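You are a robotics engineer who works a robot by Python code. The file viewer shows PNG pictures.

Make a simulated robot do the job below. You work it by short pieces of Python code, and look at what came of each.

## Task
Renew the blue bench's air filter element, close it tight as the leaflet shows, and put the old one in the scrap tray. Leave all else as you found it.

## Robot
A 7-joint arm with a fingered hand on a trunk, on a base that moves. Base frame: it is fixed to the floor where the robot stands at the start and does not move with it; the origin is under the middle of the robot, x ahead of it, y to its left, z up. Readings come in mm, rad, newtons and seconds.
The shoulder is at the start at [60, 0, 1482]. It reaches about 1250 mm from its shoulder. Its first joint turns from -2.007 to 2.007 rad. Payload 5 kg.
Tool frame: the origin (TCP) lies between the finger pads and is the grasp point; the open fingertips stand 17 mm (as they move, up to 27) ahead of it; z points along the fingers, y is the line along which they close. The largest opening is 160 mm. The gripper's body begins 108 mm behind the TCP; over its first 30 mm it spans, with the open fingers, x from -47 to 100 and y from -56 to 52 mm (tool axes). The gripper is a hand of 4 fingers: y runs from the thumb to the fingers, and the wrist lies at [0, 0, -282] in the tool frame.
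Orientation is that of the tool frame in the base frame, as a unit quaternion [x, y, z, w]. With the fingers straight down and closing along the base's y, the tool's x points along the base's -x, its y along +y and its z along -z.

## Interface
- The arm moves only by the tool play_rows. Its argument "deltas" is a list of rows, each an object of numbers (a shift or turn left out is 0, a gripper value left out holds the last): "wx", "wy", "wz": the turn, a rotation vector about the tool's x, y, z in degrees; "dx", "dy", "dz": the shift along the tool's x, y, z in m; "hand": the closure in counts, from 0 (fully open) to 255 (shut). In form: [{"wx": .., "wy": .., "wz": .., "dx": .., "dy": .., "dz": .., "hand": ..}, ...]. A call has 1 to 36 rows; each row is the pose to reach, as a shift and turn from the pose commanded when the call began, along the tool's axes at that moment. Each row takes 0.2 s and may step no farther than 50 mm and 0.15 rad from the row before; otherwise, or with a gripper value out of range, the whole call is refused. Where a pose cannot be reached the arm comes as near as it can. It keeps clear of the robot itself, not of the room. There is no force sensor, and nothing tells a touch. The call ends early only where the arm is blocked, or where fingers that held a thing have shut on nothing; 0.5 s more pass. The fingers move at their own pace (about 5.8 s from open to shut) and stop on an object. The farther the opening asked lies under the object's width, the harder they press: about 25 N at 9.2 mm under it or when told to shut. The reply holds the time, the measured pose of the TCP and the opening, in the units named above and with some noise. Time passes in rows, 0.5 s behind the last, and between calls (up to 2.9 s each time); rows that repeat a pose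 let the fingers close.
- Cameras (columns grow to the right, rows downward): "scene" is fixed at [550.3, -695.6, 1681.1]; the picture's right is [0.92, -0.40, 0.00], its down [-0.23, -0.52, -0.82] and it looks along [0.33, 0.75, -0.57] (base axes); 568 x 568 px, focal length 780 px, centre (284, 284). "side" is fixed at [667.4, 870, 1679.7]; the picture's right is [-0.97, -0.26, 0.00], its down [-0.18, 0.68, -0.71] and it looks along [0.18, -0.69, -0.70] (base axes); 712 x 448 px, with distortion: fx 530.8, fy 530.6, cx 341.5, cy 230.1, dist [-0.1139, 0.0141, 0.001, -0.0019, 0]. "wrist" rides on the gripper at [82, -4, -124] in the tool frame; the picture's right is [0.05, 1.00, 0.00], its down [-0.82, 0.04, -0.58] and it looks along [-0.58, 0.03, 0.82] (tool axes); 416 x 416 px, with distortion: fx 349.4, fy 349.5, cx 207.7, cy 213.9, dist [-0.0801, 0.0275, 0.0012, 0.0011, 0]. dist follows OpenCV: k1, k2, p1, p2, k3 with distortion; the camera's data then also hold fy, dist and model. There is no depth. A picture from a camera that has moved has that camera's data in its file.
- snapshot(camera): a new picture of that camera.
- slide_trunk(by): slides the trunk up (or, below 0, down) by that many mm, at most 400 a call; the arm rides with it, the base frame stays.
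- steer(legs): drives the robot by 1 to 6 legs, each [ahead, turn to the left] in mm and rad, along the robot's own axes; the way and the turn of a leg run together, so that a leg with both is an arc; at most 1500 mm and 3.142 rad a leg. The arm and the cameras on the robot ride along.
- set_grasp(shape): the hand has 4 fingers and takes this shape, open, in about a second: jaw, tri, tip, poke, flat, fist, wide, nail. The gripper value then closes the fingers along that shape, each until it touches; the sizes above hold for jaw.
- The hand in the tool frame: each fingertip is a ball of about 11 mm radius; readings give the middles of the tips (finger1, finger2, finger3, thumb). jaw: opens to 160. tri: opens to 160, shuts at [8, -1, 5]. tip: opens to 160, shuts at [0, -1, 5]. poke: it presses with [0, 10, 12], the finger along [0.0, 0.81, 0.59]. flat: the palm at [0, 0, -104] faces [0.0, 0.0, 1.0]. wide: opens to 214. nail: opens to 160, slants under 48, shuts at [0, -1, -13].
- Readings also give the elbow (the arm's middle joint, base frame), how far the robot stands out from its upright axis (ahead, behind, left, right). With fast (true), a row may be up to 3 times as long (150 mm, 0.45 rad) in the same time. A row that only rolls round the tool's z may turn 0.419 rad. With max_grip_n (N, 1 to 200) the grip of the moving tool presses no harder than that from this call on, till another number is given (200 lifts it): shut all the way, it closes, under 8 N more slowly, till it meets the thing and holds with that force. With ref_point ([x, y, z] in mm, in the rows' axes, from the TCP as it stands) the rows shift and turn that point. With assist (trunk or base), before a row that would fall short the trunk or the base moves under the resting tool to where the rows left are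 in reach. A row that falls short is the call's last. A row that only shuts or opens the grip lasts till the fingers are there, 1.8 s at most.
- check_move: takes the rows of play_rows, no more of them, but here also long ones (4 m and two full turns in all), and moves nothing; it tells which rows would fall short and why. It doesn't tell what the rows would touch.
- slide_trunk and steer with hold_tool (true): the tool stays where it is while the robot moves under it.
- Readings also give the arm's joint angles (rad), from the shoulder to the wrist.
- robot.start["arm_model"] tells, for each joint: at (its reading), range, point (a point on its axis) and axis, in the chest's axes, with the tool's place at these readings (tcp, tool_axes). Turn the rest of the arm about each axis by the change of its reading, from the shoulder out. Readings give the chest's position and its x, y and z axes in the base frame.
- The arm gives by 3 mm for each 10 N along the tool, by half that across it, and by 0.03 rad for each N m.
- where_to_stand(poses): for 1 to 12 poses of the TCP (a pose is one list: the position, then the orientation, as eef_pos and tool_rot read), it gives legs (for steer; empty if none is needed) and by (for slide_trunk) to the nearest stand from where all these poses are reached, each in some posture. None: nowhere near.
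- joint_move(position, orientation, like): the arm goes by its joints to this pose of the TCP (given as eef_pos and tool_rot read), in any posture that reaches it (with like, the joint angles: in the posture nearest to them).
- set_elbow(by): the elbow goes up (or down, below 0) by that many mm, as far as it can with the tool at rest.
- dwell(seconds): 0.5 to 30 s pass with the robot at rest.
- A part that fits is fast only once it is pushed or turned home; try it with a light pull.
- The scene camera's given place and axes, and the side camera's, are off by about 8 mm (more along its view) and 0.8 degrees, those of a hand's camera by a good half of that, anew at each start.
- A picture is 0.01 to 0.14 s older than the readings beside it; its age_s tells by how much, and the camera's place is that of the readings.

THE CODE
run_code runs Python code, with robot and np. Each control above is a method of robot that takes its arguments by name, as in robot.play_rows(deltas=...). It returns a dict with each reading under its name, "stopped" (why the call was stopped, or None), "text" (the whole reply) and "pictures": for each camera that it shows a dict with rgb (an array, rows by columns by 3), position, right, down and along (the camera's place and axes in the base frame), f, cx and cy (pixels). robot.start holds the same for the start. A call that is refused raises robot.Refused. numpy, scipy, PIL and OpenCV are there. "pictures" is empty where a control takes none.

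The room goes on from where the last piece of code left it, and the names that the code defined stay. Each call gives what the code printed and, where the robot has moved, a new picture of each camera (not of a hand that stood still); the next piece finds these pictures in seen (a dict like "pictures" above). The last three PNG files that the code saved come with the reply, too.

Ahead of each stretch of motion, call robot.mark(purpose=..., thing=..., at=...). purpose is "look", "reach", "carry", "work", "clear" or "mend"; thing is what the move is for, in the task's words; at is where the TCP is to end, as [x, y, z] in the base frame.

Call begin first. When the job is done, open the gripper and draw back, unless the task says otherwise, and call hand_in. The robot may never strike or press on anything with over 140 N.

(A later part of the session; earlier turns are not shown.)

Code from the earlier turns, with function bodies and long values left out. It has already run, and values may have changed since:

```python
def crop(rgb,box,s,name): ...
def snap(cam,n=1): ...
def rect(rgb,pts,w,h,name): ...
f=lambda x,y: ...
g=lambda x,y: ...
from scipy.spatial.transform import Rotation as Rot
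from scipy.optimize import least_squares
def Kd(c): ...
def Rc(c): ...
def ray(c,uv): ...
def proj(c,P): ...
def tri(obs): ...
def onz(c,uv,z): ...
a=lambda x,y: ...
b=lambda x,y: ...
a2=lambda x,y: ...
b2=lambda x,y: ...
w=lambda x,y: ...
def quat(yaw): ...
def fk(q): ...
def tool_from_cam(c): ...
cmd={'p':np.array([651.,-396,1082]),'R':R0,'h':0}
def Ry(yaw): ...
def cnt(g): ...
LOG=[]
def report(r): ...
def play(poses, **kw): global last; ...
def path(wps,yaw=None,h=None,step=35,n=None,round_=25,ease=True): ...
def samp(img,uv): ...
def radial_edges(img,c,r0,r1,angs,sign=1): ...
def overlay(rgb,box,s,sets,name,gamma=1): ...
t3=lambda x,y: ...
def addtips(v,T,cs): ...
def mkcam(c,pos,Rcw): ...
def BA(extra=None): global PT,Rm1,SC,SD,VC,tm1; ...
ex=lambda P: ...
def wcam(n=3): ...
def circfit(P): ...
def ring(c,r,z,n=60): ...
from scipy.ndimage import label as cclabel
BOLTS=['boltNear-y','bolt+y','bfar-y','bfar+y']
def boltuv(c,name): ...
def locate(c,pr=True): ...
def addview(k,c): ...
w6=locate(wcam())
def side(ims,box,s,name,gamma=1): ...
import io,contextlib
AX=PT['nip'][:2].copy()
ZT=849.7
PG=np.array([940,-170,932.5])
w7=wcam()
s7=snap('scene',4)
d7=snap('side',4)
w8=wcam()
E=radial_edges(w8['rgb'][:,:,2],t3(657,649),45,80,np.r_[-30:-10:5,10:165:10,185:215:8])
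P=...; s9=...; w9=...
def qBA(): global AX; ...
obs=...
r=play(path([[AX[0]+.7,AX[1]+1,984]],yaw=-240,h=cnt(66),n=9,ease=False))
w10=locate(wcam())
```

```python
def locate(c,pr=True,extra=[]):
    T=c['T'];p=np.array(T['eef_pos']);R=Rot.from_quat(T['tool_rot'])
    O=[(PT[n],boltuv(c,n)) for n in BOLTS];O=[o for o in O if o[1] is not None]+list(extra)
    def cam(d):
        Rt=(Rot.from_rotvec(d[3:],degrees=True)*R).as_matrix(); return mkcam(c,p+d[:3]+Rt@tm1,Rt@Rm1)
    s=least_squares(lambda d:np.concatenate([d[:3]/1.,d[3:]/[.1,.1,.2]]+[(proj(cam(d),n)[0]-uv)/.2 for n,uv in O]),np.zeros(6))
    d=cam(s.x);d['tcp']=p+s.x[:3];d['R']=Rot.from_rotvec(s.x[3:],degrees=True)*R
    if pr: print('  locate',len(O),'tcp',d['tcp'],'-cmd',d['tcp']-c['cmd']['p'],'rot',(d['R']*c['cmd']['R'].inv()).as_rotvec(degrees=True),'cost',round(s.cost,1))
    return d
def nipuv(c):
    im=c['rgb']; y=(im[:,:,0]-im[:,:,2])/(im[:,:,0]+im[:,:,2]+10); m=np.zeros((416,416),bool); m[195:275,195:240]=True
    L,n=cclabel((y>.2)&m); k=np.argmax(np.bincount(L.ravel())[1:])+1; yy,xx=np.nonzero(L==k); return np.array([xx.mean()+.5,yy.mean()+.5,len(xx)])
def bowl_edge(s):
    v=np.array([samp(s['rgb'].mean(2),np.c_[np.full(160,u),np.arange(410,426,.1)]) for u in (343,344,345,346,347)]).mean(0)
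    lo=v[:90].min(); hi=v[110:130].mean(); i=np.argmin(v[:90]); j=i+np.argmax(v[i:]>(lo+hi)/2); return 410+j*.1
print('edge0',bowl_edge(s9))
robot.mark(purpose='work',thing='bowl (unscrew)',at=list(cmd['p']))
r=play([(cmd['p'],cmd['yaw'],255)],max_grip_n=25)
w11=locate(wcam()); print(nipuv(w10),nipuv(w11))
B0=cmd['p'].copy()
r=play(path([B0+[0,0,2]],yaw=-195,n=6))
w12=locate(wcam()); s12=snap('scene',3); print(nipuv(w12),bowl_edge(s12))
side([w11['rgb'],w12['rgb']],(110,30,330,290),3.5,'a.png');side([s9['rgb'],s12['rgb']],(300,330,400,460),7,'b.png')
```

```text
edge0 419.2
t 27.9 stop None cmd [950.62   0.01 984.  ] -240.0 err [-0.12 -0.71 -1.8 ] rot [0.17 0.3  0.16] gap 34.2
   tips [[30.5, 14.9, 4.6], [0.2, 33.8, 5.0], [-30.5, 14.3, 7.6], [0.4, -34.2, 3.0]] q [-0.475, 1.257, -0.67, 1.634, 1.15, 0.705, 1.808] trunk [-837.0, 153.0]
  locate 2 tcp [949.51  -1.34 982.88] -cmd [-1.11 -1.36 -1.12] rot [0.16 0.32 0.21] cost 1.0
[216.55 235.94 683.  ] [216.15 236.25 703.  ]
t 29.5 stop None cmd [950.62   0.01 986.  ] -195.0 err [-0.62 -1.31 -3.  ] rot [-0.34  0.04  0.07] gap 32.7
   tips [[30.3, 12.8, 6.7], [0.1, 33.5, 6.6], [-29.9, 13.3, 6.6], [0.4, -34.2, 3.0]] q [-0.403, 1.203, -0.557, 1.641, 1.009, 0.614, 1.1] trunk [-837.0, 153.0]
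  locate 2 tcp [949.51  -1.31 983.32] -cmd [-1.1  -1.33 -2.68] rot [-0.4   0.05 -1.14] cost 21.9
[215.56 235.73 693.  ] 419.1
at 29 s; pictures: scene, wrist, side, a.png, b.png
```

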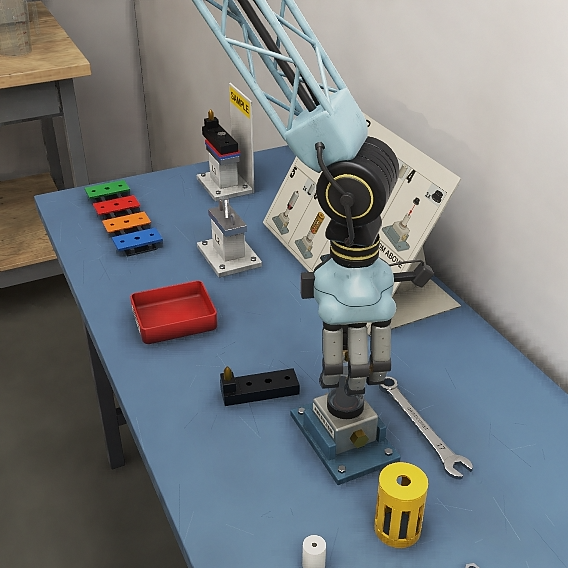

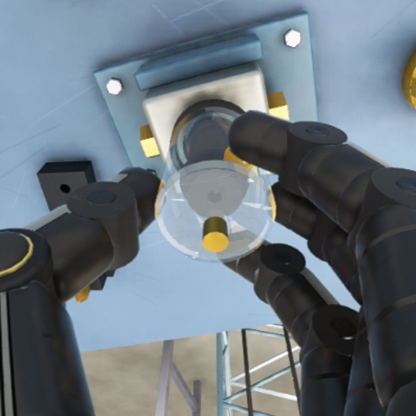

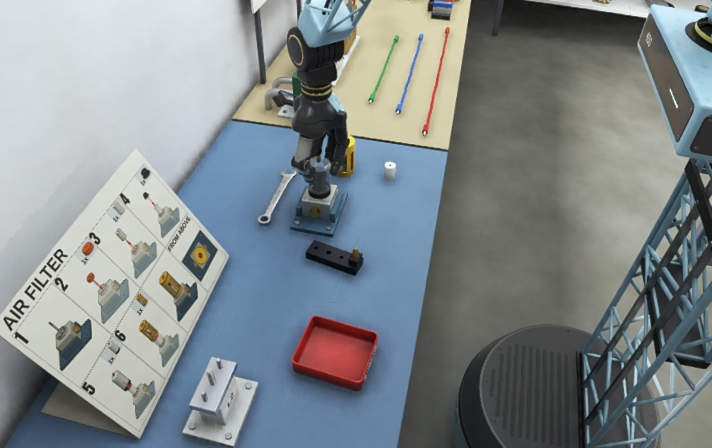

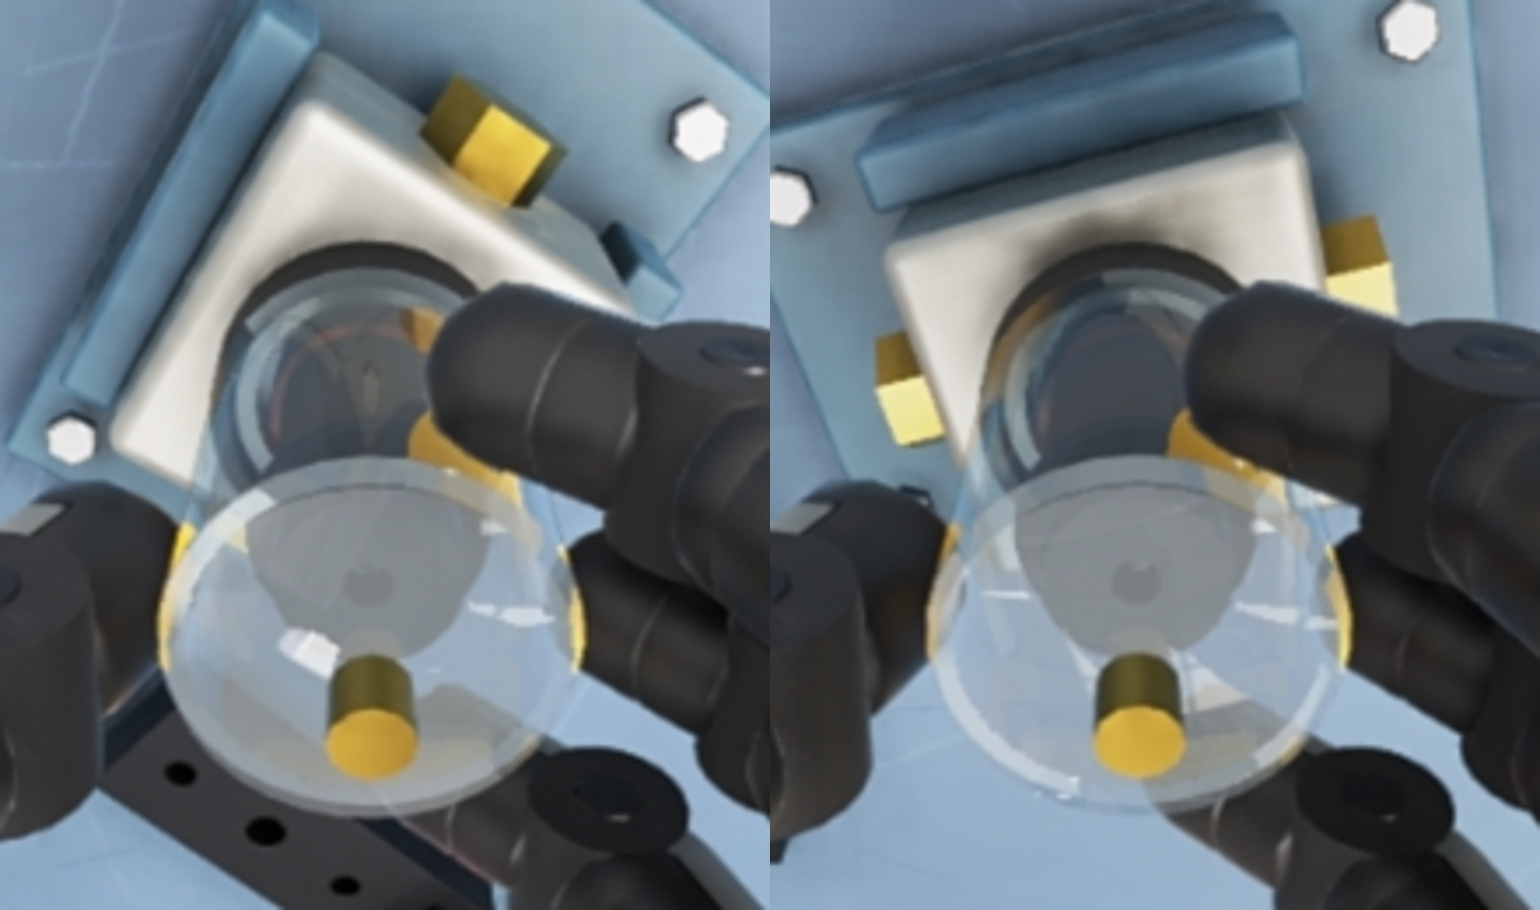

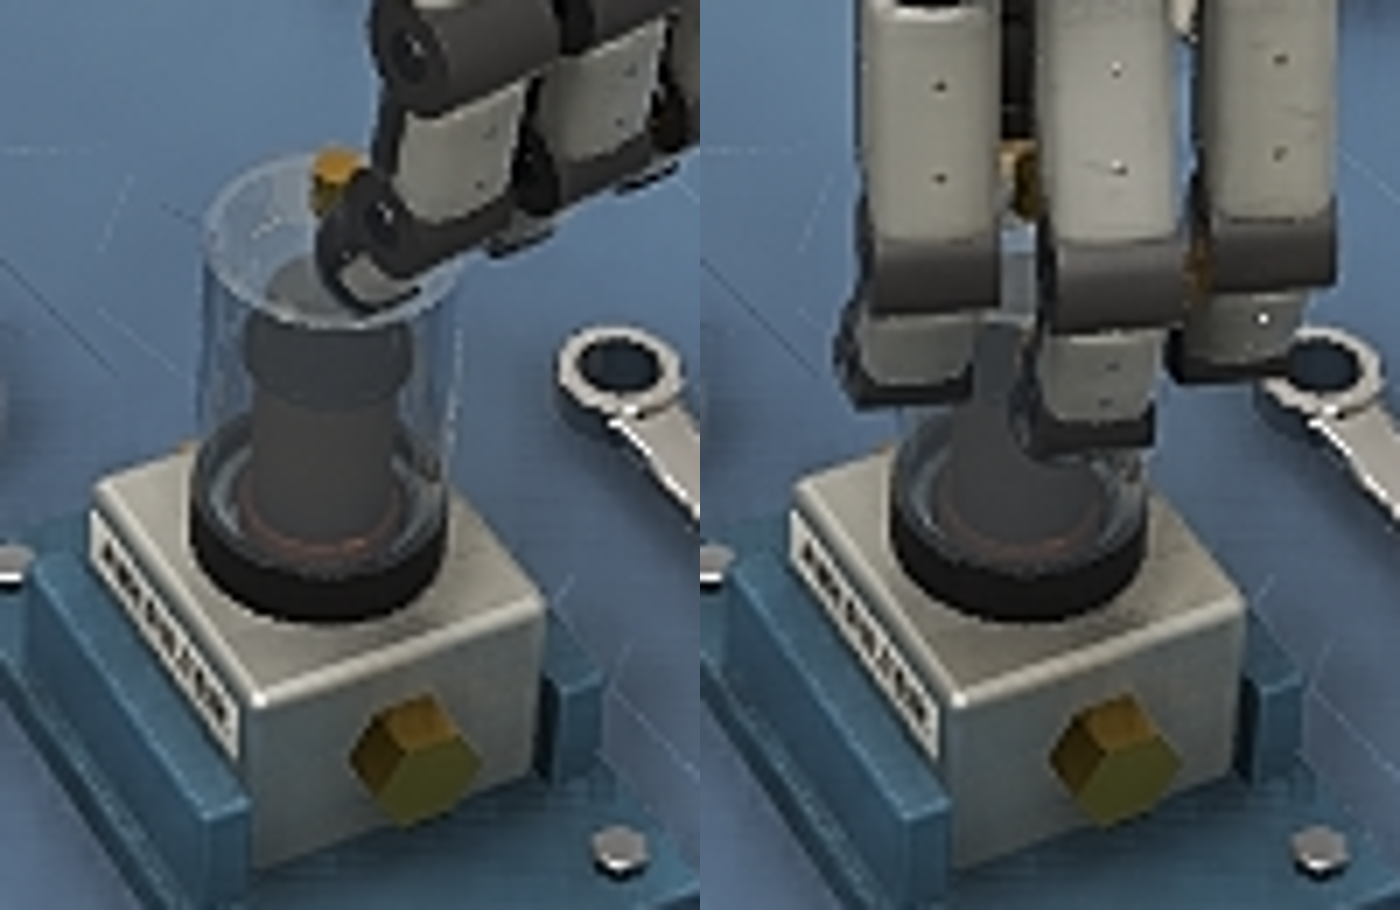

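```python
def fkerr(T,c):
    p,R=fk(T['joint angles']); Ca=np.array(T['chest axes']).T; return (Rot.from_matrix(Ca@R)*c['R'].inv()).as_rotvec(degrees=True)
for c,T in LOG[-5:]: print(fkerr(T,c))
def bowl_edge(s):
    vv=np.arange(408,426,.02)
    v=np.array([samp(s['rgb'].mean(2),np.c_[np.full(len(vv),u),vv]) for u in np.arange(339,352)]).mean(0)
    i=np.argmin(v[:550]); lo=v[i]; hi=v[650:750].mean(); j=i+np.argmax(v[i:]>(lo+hi)/2); return round(vv[j],2)
print(bowl_edge(s9),bowl_edge(s12))
r=play(path([B0+[0.5,0,2.5]],yaw=-105,n=8))
w13=locate(wcam()); s13=snap('scene',3); print(nipuv(w13),bowl_edge(s13),fkerr(last,cmd))
side([w12['rgb'],w13['rgb']],(110,30,330,290),3.5,'a.png');side([s9['rgb'],s13['rgb']],(300,330,400,460),7,'b.png')
```

```text
[-0.03  0.05  0.03]
[-0.05 -0.22  0.15]
[ 0.04  0.19 -0.23]
[-0.02  0.25  0.15]
[-0.42  0.11 -0.03]
419.06 418.94
t 31.4 stop None cmd [951.12   0.01 986.5 ] -105.0 err [-0.82 -0.11 -2.2 ] rot [0.  0.  0.3] gap 32.1
   tips [[30.3, 12.8, 6.7], [0.4, 32.8, 5.8], [-29.9, 13.3, 6.6], [-0.5, -34.1, 3.5]] q [-0.194, 1.117, -0.265, 1.641, 0.555, 0.461, -0.175] trunk [-837.0, 153.0]
  locate 1 tcp [952.21  -0.95 983.95] -cmd [ 1.1  -0.96 -2.55] rot [-0.02 -0.04  0.24] cost 2.4
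[214.84 226.27 271.  ] 418.64 [-0.08  0.1   0.3 ]
at 31 s; pictures: scene, wrist, side, a.png, b.png
```

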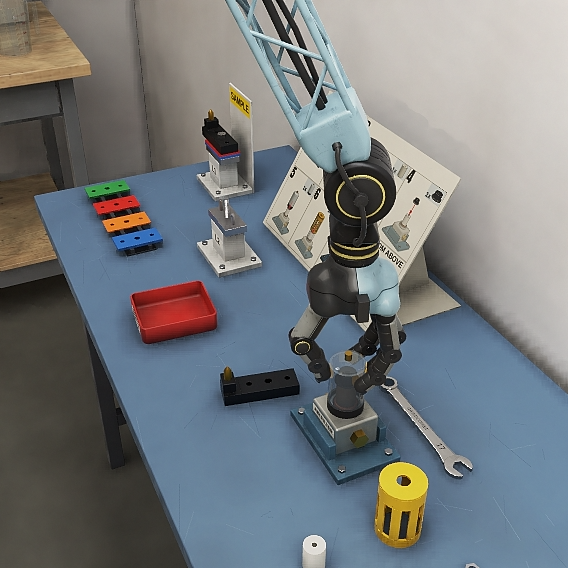

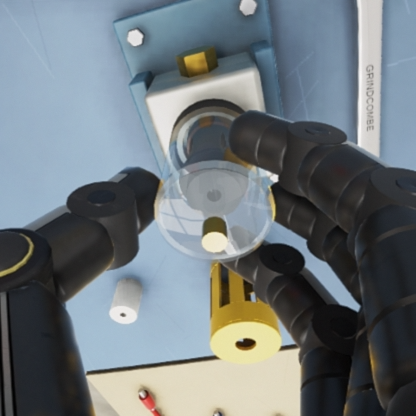

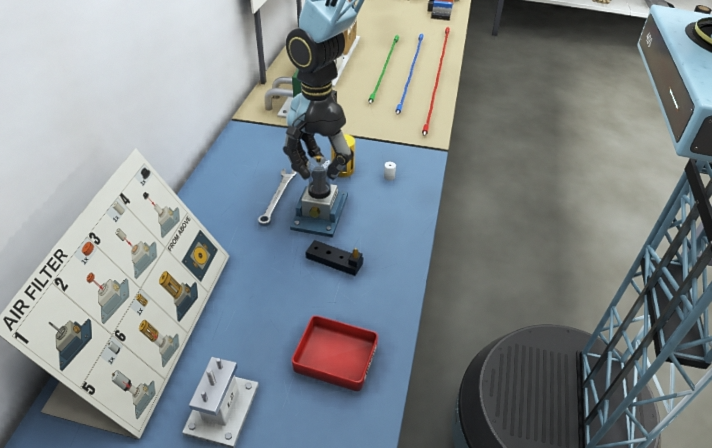

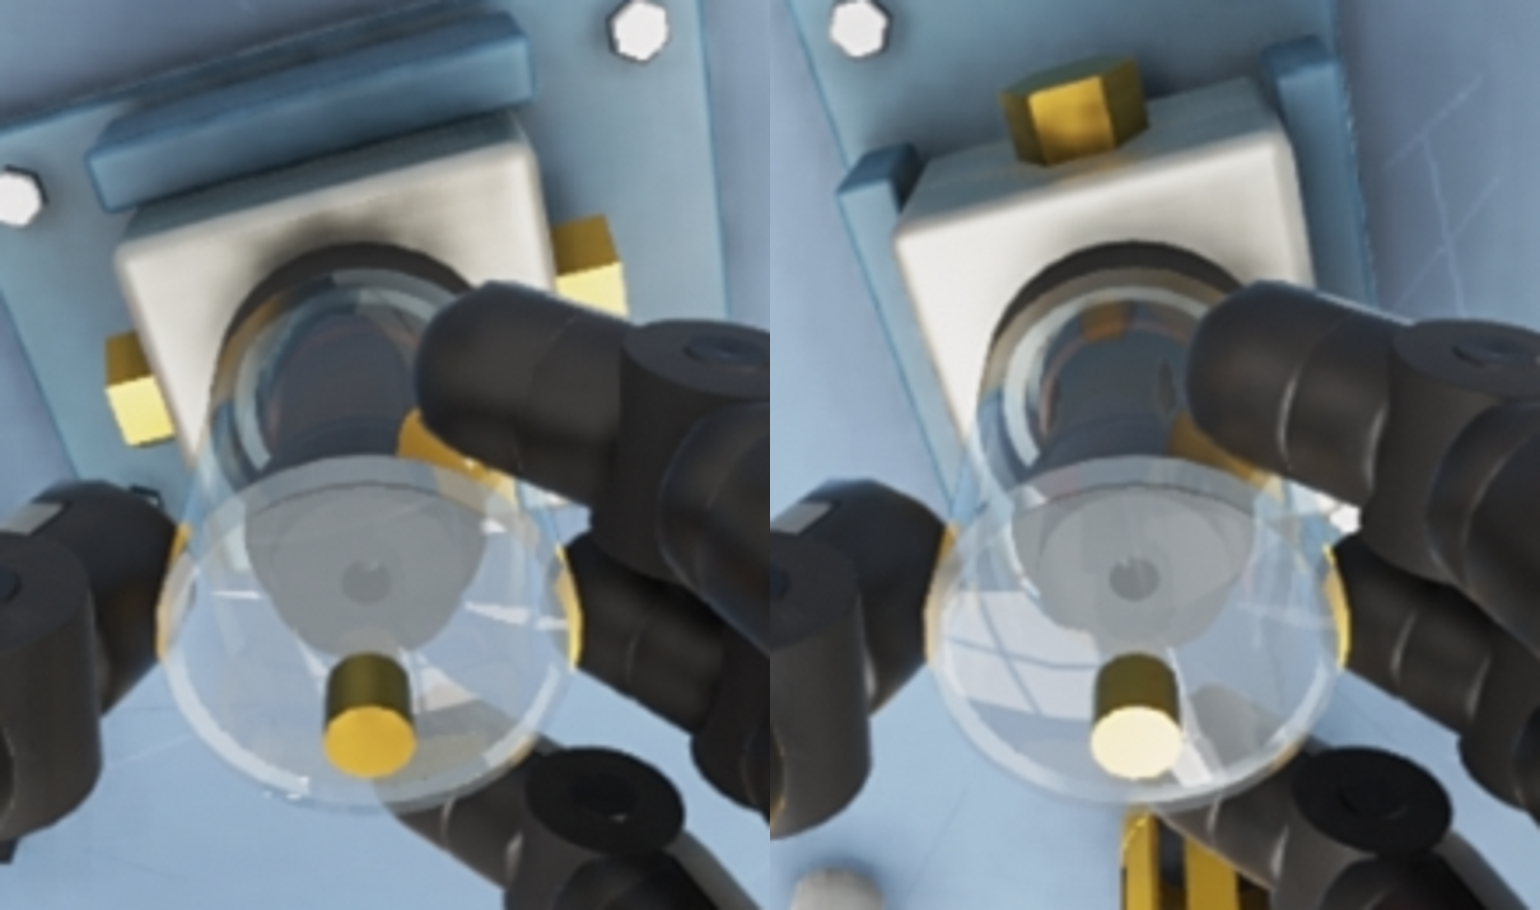

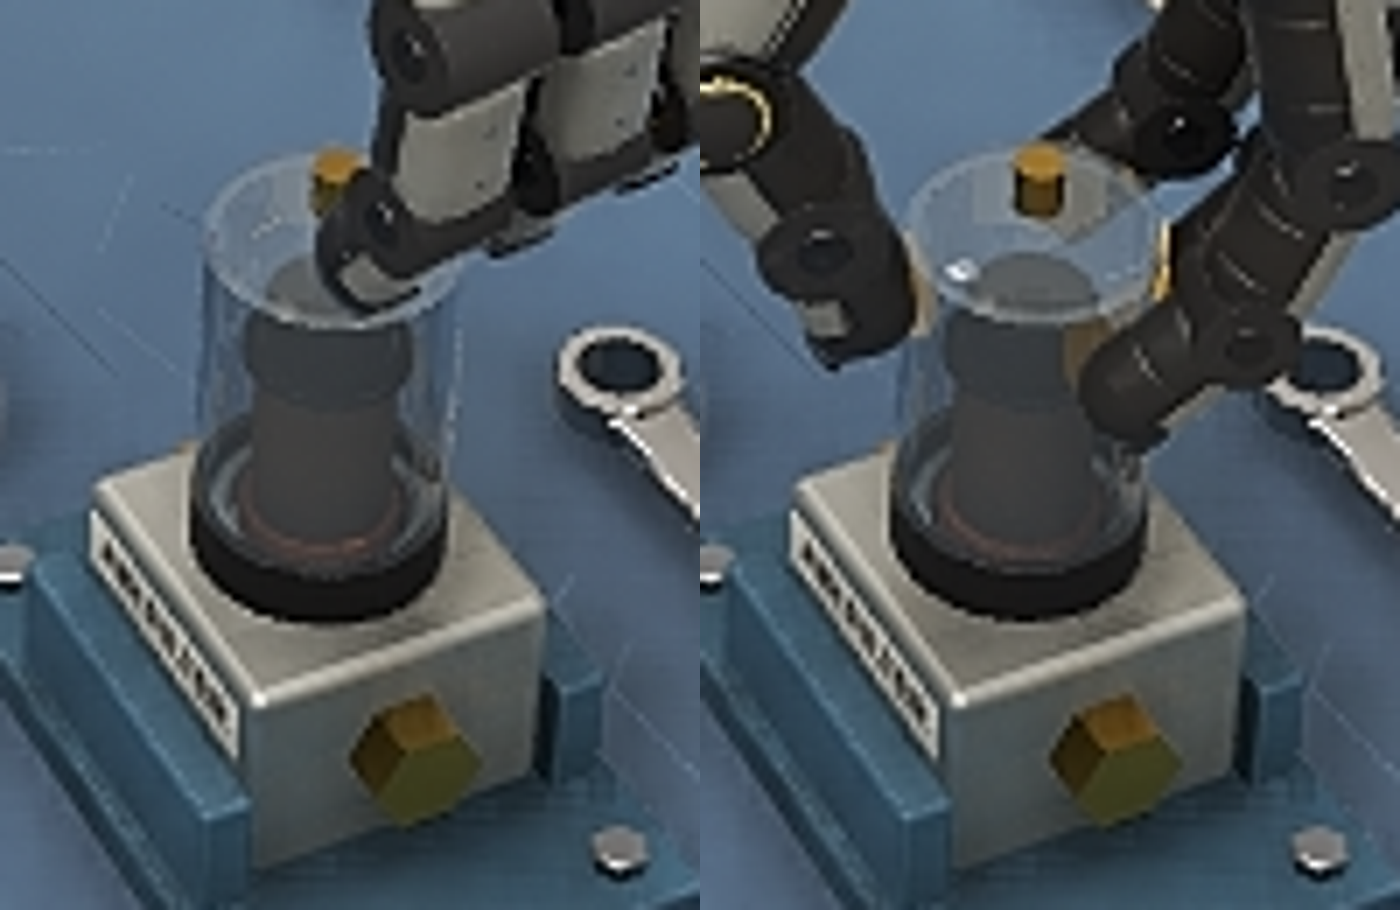

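```python
print(proj(SC,[[AX[0]-12,AX[1]-22,913],[AX[0]-12,AX[1]-22,914]]))
r=play(path([B0+[0,0,3.8]],yaw=0,n=9))
w14=locate(wcam()); s14=snap('scene',3); print(nipuv(w14),bowl_edge(s14),fkerr(last,cmd))
side([w13['rgb'],w14['rgb']],(110,30,330,290),3.5,'a.png');side([s9['rgb'],s14['rgb']],(300,330,400,460),7,'b.png')
print(r['text'])
```

```text
[[344.84 419.01]
 [344.87 418.48]]
t 33.5 stop None cmd [950.62   0.01 987.8 ] 0.0 err [-0.12  0.09 -2.5 ] rot [0.11 0.   0.11] gap 32.0
   tips [[30.3, 12.8, 6.7], [0.4, 32.8, 5.8], [-29.9, 13.3, 6.6], [-0.5, -34.1, 3.5]] q [0.061, 1.096, 0.08, 1.641, -0.176, 0.412, -1.436] trunk [-837.0, 153.0]
  locate 3 tcp [950.1    0.05 985.46] -cmd [-0.52  0.04 -2.34] rot [ 0.16  0.02 -0.75] cost 10.6
[214.92 235.23 680.  ] 418.04 [0.05 0.05 0.13]
clock: 33.5
eef_pos: [950.5, 0.1, 985.3]
tool_rot: [-0.001, 1.0, 0.001, 0.0]
finger_gap: 32.0
shape: jaw
fingertips: [[30.3, 12.8, 6.7], [0.4, 32.8, 5.8], [-29.9, 13.3, 6.6], [-0.5, -34.1, 3.5]]
joint angles: [0.061, 1.096, 0.08, 1.641, -0.176, 0.412, -1.436]
elbow: [728.9, -27.7, 1670.1]
joints allow a turn about the tool's z of: [5.411, -2.269]
trunk travel left (down, up): [-837.0, 153.0]
robot x, y, heading: [207.7, 1.3, 0.005]
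stands out: [804.0, 310.0, 350.0, 350.0]
chest position: [205.5, -0.2, 1482.5]
chest axes: [[1.0, -0.0001, -0.0004], [0.0001, 1.0, 0.0002], [0.0004, -0.0002, 1.0]]
at 33 s; pictures: scene, wrist, side, a.png, b.png
```

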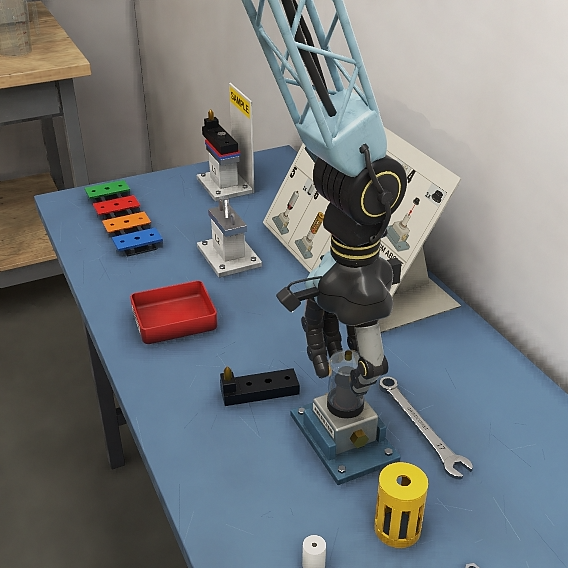

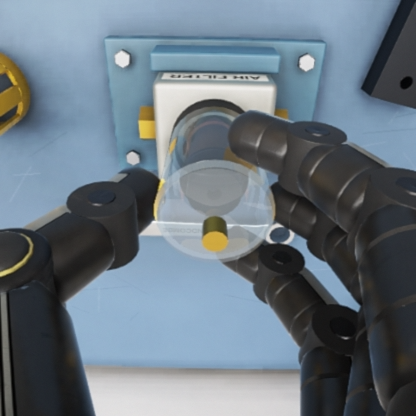

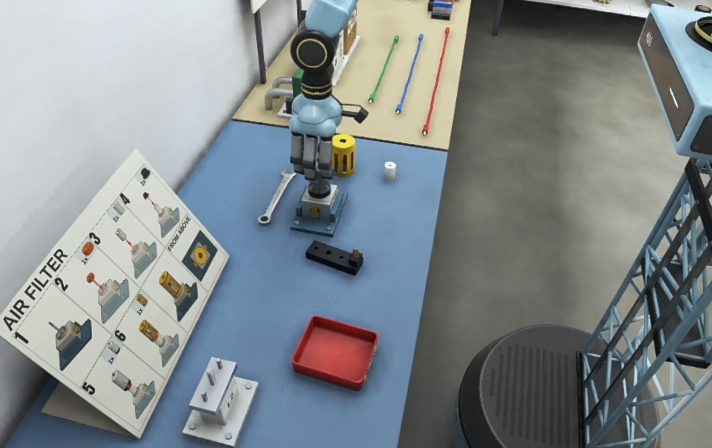

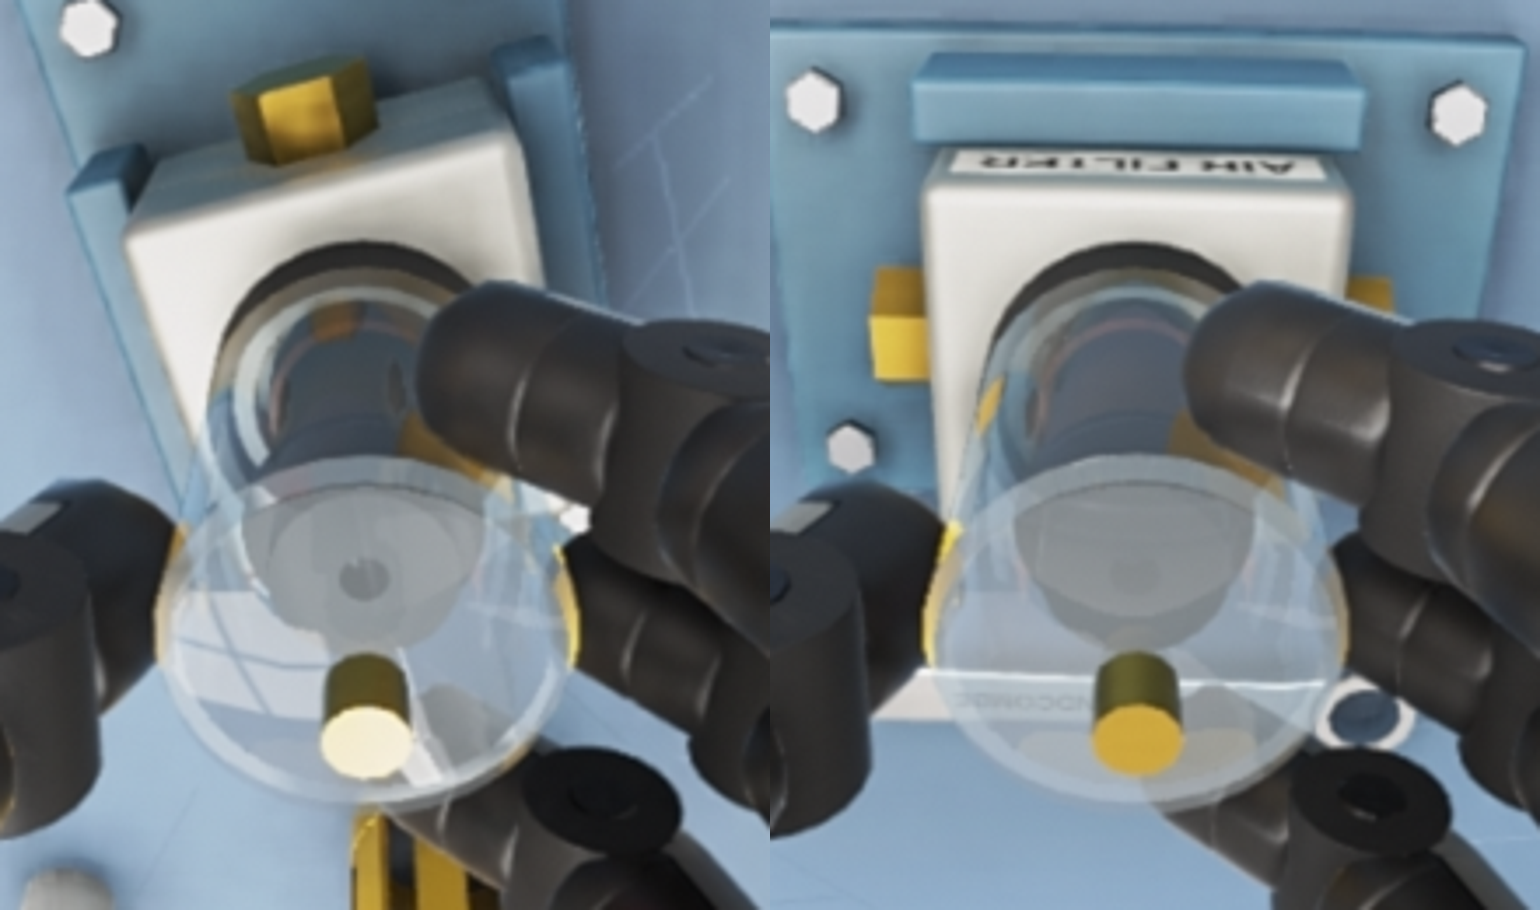

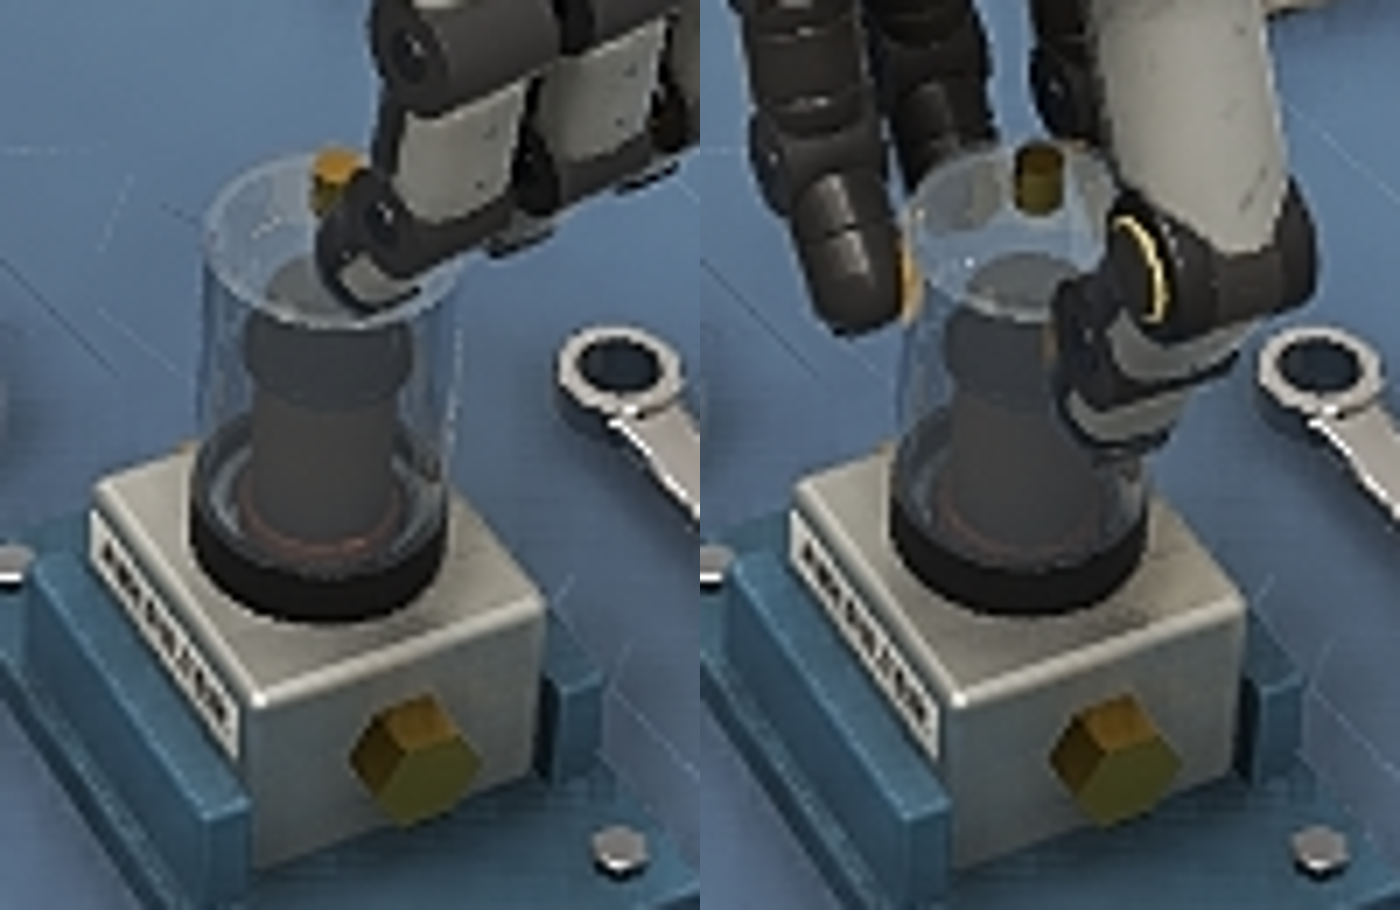

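```python
r=play(path([B0+[0,0,6]],yaw=115,n=9))
w15=locate(wcam()); s15=snap('scene',3); print(nipuv(w15),bowl_edge(s15),fkerr(last,cmd))
side([w14['rgb'],w15['rgb']],(110,30,330,290),3.5,'a.png');side([s9['rgb'],s15['rgb']],(300,330,400,460),7,'b.png')
print(r['text'])
```

```text
t 35.6 stop None cmd [950.62   0.01 990.  ] 115.0 err [ 0.28 -1.61 -4.9 ] rot [0.22 0.13 0.32] gap 32.5
   tips [[30.3, 12.8, 6.7], [-0.1, 34.1, 4.8], [-29.9, 13.3, 6.6], [-0.5, -34.1, 3.5]] q [0.361, 1.175, 0.499, 1.641, -0.927, 0.583, -2.896] trunk [-837.0, 153.0]
  locate 2 tcp [949.24  -1.24 986.39] -cmd [-1.37 -1.25 -3.61] rot [ 0.18  0.19 -0.49] cost 12.1
[216.1  235.54 703.  ] 417.78 [0.11 0.17 0.24]
clock: 35.6
eef_pos: [950.9, -1.6, 985.1]
tool_rot: [0.845, -0.535, -0.002, -0.001]
finger_gap: 32.5
shape: jaw
fingertips: [[30.3, 12.8, 6.7], [-0.1, 34.1, 4.8], [-29.9, 13.3, 6.6], [-0.5, -34.1, 3.5]]
joint angles: [0.361, 1.175, 0.499, 1.641, -0.927, 0.583, -2.896]
elbow: [715.1, -146.8, 1637.3]
joints allow a turn about the tool's z of: [6.283, -0.175]
trunk travel left (down, up): [-837.0, 153.0]
robot x, y, heading: [207.7, 1.3, 0.005]
stands out: [830.0, 310.0, 350.0, 350.0]
chest position: [205.7, -0.3, 1481.5]
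chest axes: [[1.0, 0.0001, -0.0005], [-0.0001, 1.0, 0.0006], [0.0005, -0.0006, 1.0]]
at 36 s; pictures: scene, wrist, side, a.png, b.png
```

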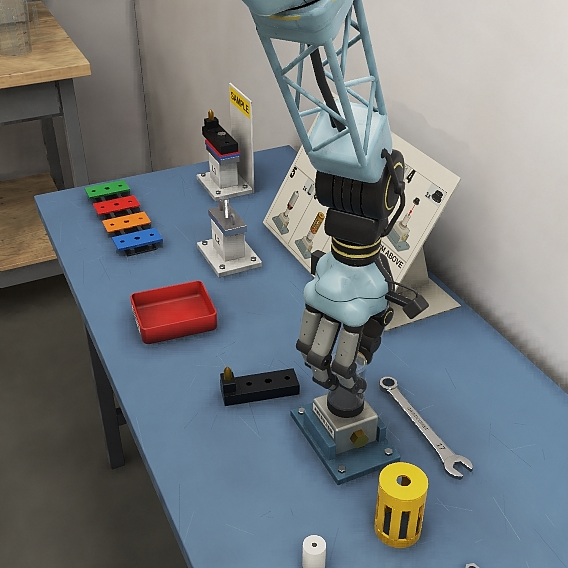

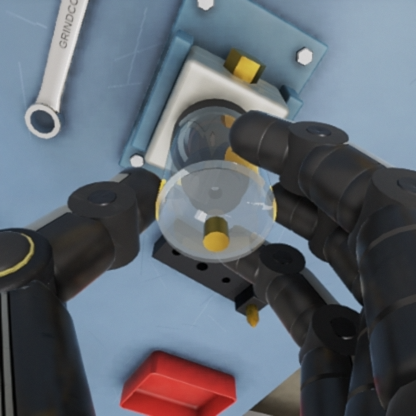

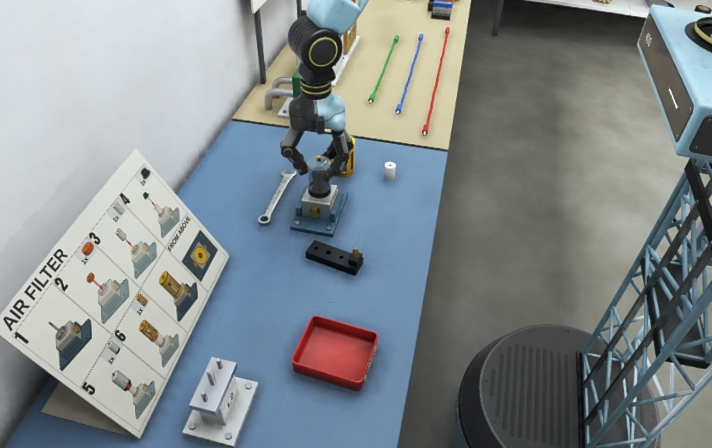

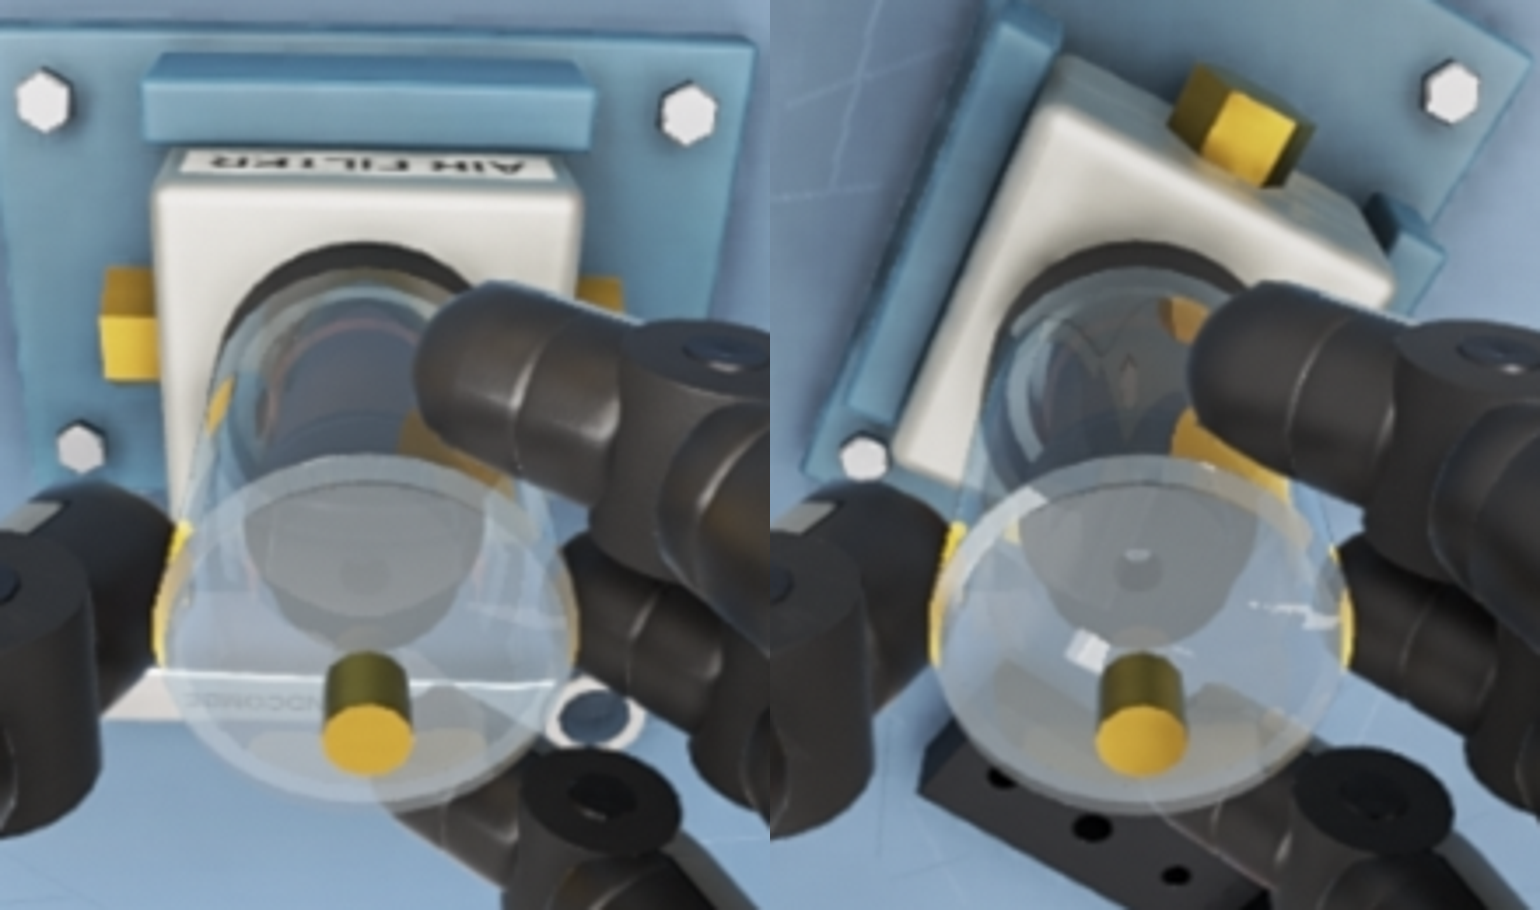

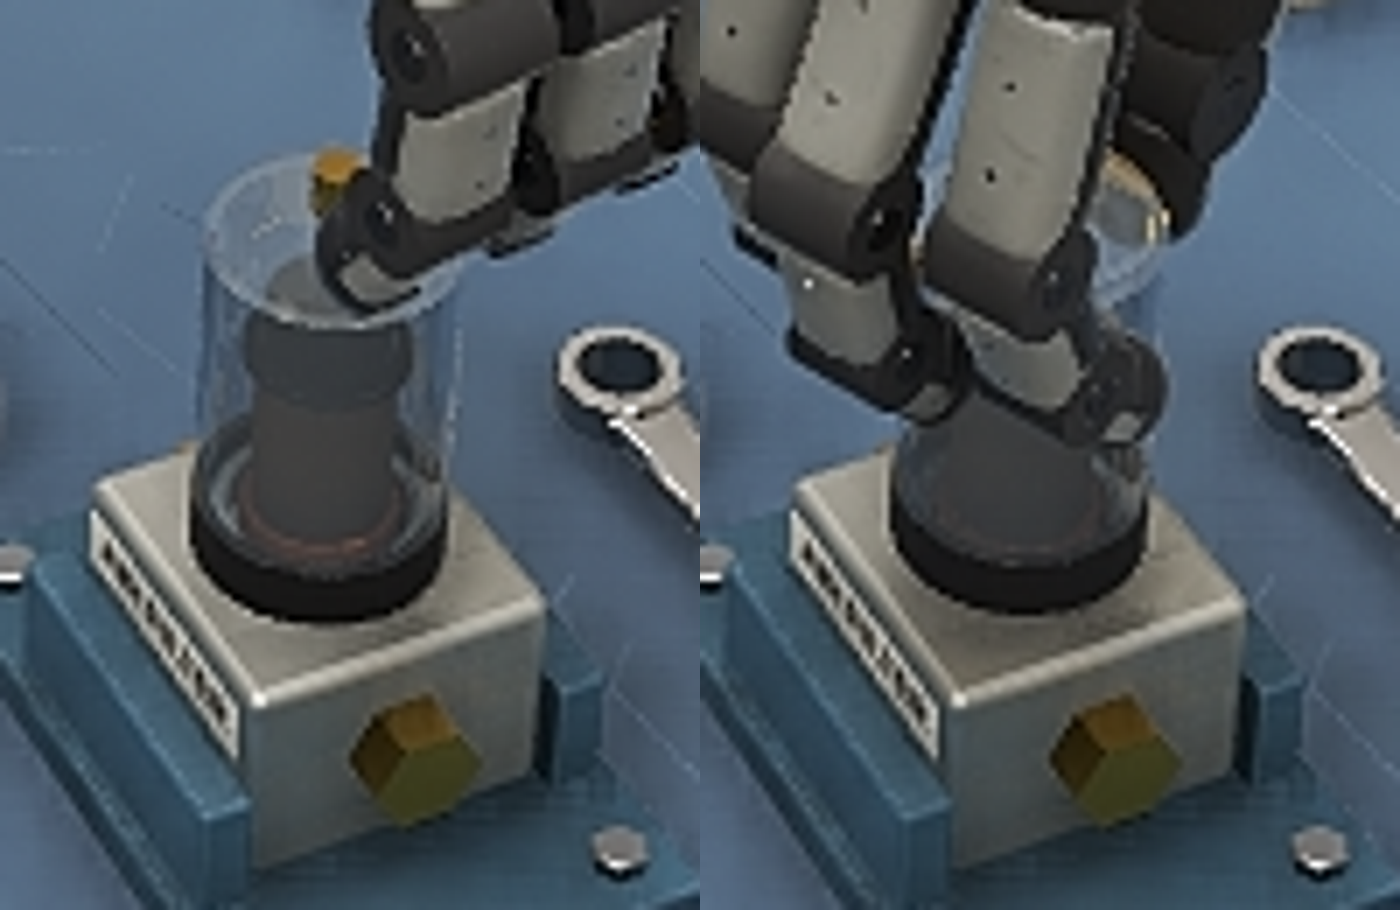

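```python
B1=B0+[0,0,3]
r=play([(B1,115,None),(B1,115,cnt(62))])
P=path([B1],yaw=-240,n=17,ease=False)
P+=[(B1,-240,None),(B1,-240,255)]
r=play(P)
w16=locate(wcam()); s16=snap('scene',3); print(nipuv(w16),bowl_edge(s16))
r=play(path([B1+[0,0,4.2]],yaw=-110,n=10))
w17=locate(wcam()); s17=snap('scene',3); print(nipuv(w17),bowl_edge(s17),fkerr(last,cmd))
side([w16['rgb'],w17['rgb']],(110,30,330,290),3.5,'a.png');side([s9['rgb'],s17['rgb']],(300,330,400,460),7,'b.png')
```

```text
t 37.4 stop None cmd [950.62   0.01 987.  ] 115 err [-1.02  0.29 -0.4 ] rot [ 0.28  0.23 -0.09] gap 66.8
   tips [[29.3, 41.7, 5.5], [-0.2, 46.9, 6.3], [-30.4, 41.4, 6.6], [0.5, -45.7, 4.8]] q [0.361, 1.176, 0.497, 1.642, -0.925, 0.579, -2.892] trunk [-837.0, 153.0]
t 44.4 stop None cmd [950.62   0.01 987.  ] -240 err [ 0.48 -1.31 -1.5 ] rot [0.06 0.1  0.1 ] gap 33.7
   tips [[29.6, 12.8, 7.5], [-0.4, 34.1, 6.3], [-29.7, 16.8, 5.7], [0.1, -33.8, 3.3]] q [-0.463, 1.241, -0.653, 1.641, 1.133, 0.688, 1.812] trunk [-837.0, 153.0]
  locate 2 tcp [949.96  -2.05 985.59] -cmd [-0.65 -2.07 -1.41] rot [0.05 0.12 0.22] cost 1.2
[215.   238.76 696.  ] 417.78
t 46.8 stop None cmd [950.62   0.01 991.2 ] -110.0 err [-0.22  1.09 -4.3 ] rot [ 0.07 -0.09  0.21] gap 32.7
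   tips [[30.5, 11.7, 6.1], [-0.4, 34.1, 6.3], [-29.7, 16.8, 5.7], [0.1, -33.8, 3.3]] q [-0.173, 1.108, -0.234, 1.648, 0.508, 0.445, -0.052] trunk [-837.0, 153.0]
  locate 1 tcp [952.16  -0.31 986.59] -cmd [ 1.55 -0.33 -4.61] rot [ 0.03 -0.13  0.18] cost 2.8
[215.58 228.36 267.  ] 417.2 [ 0.1  -0.07  0.17]
at 47 s; pictures: scene, wrist, side, a.png, b.png
```

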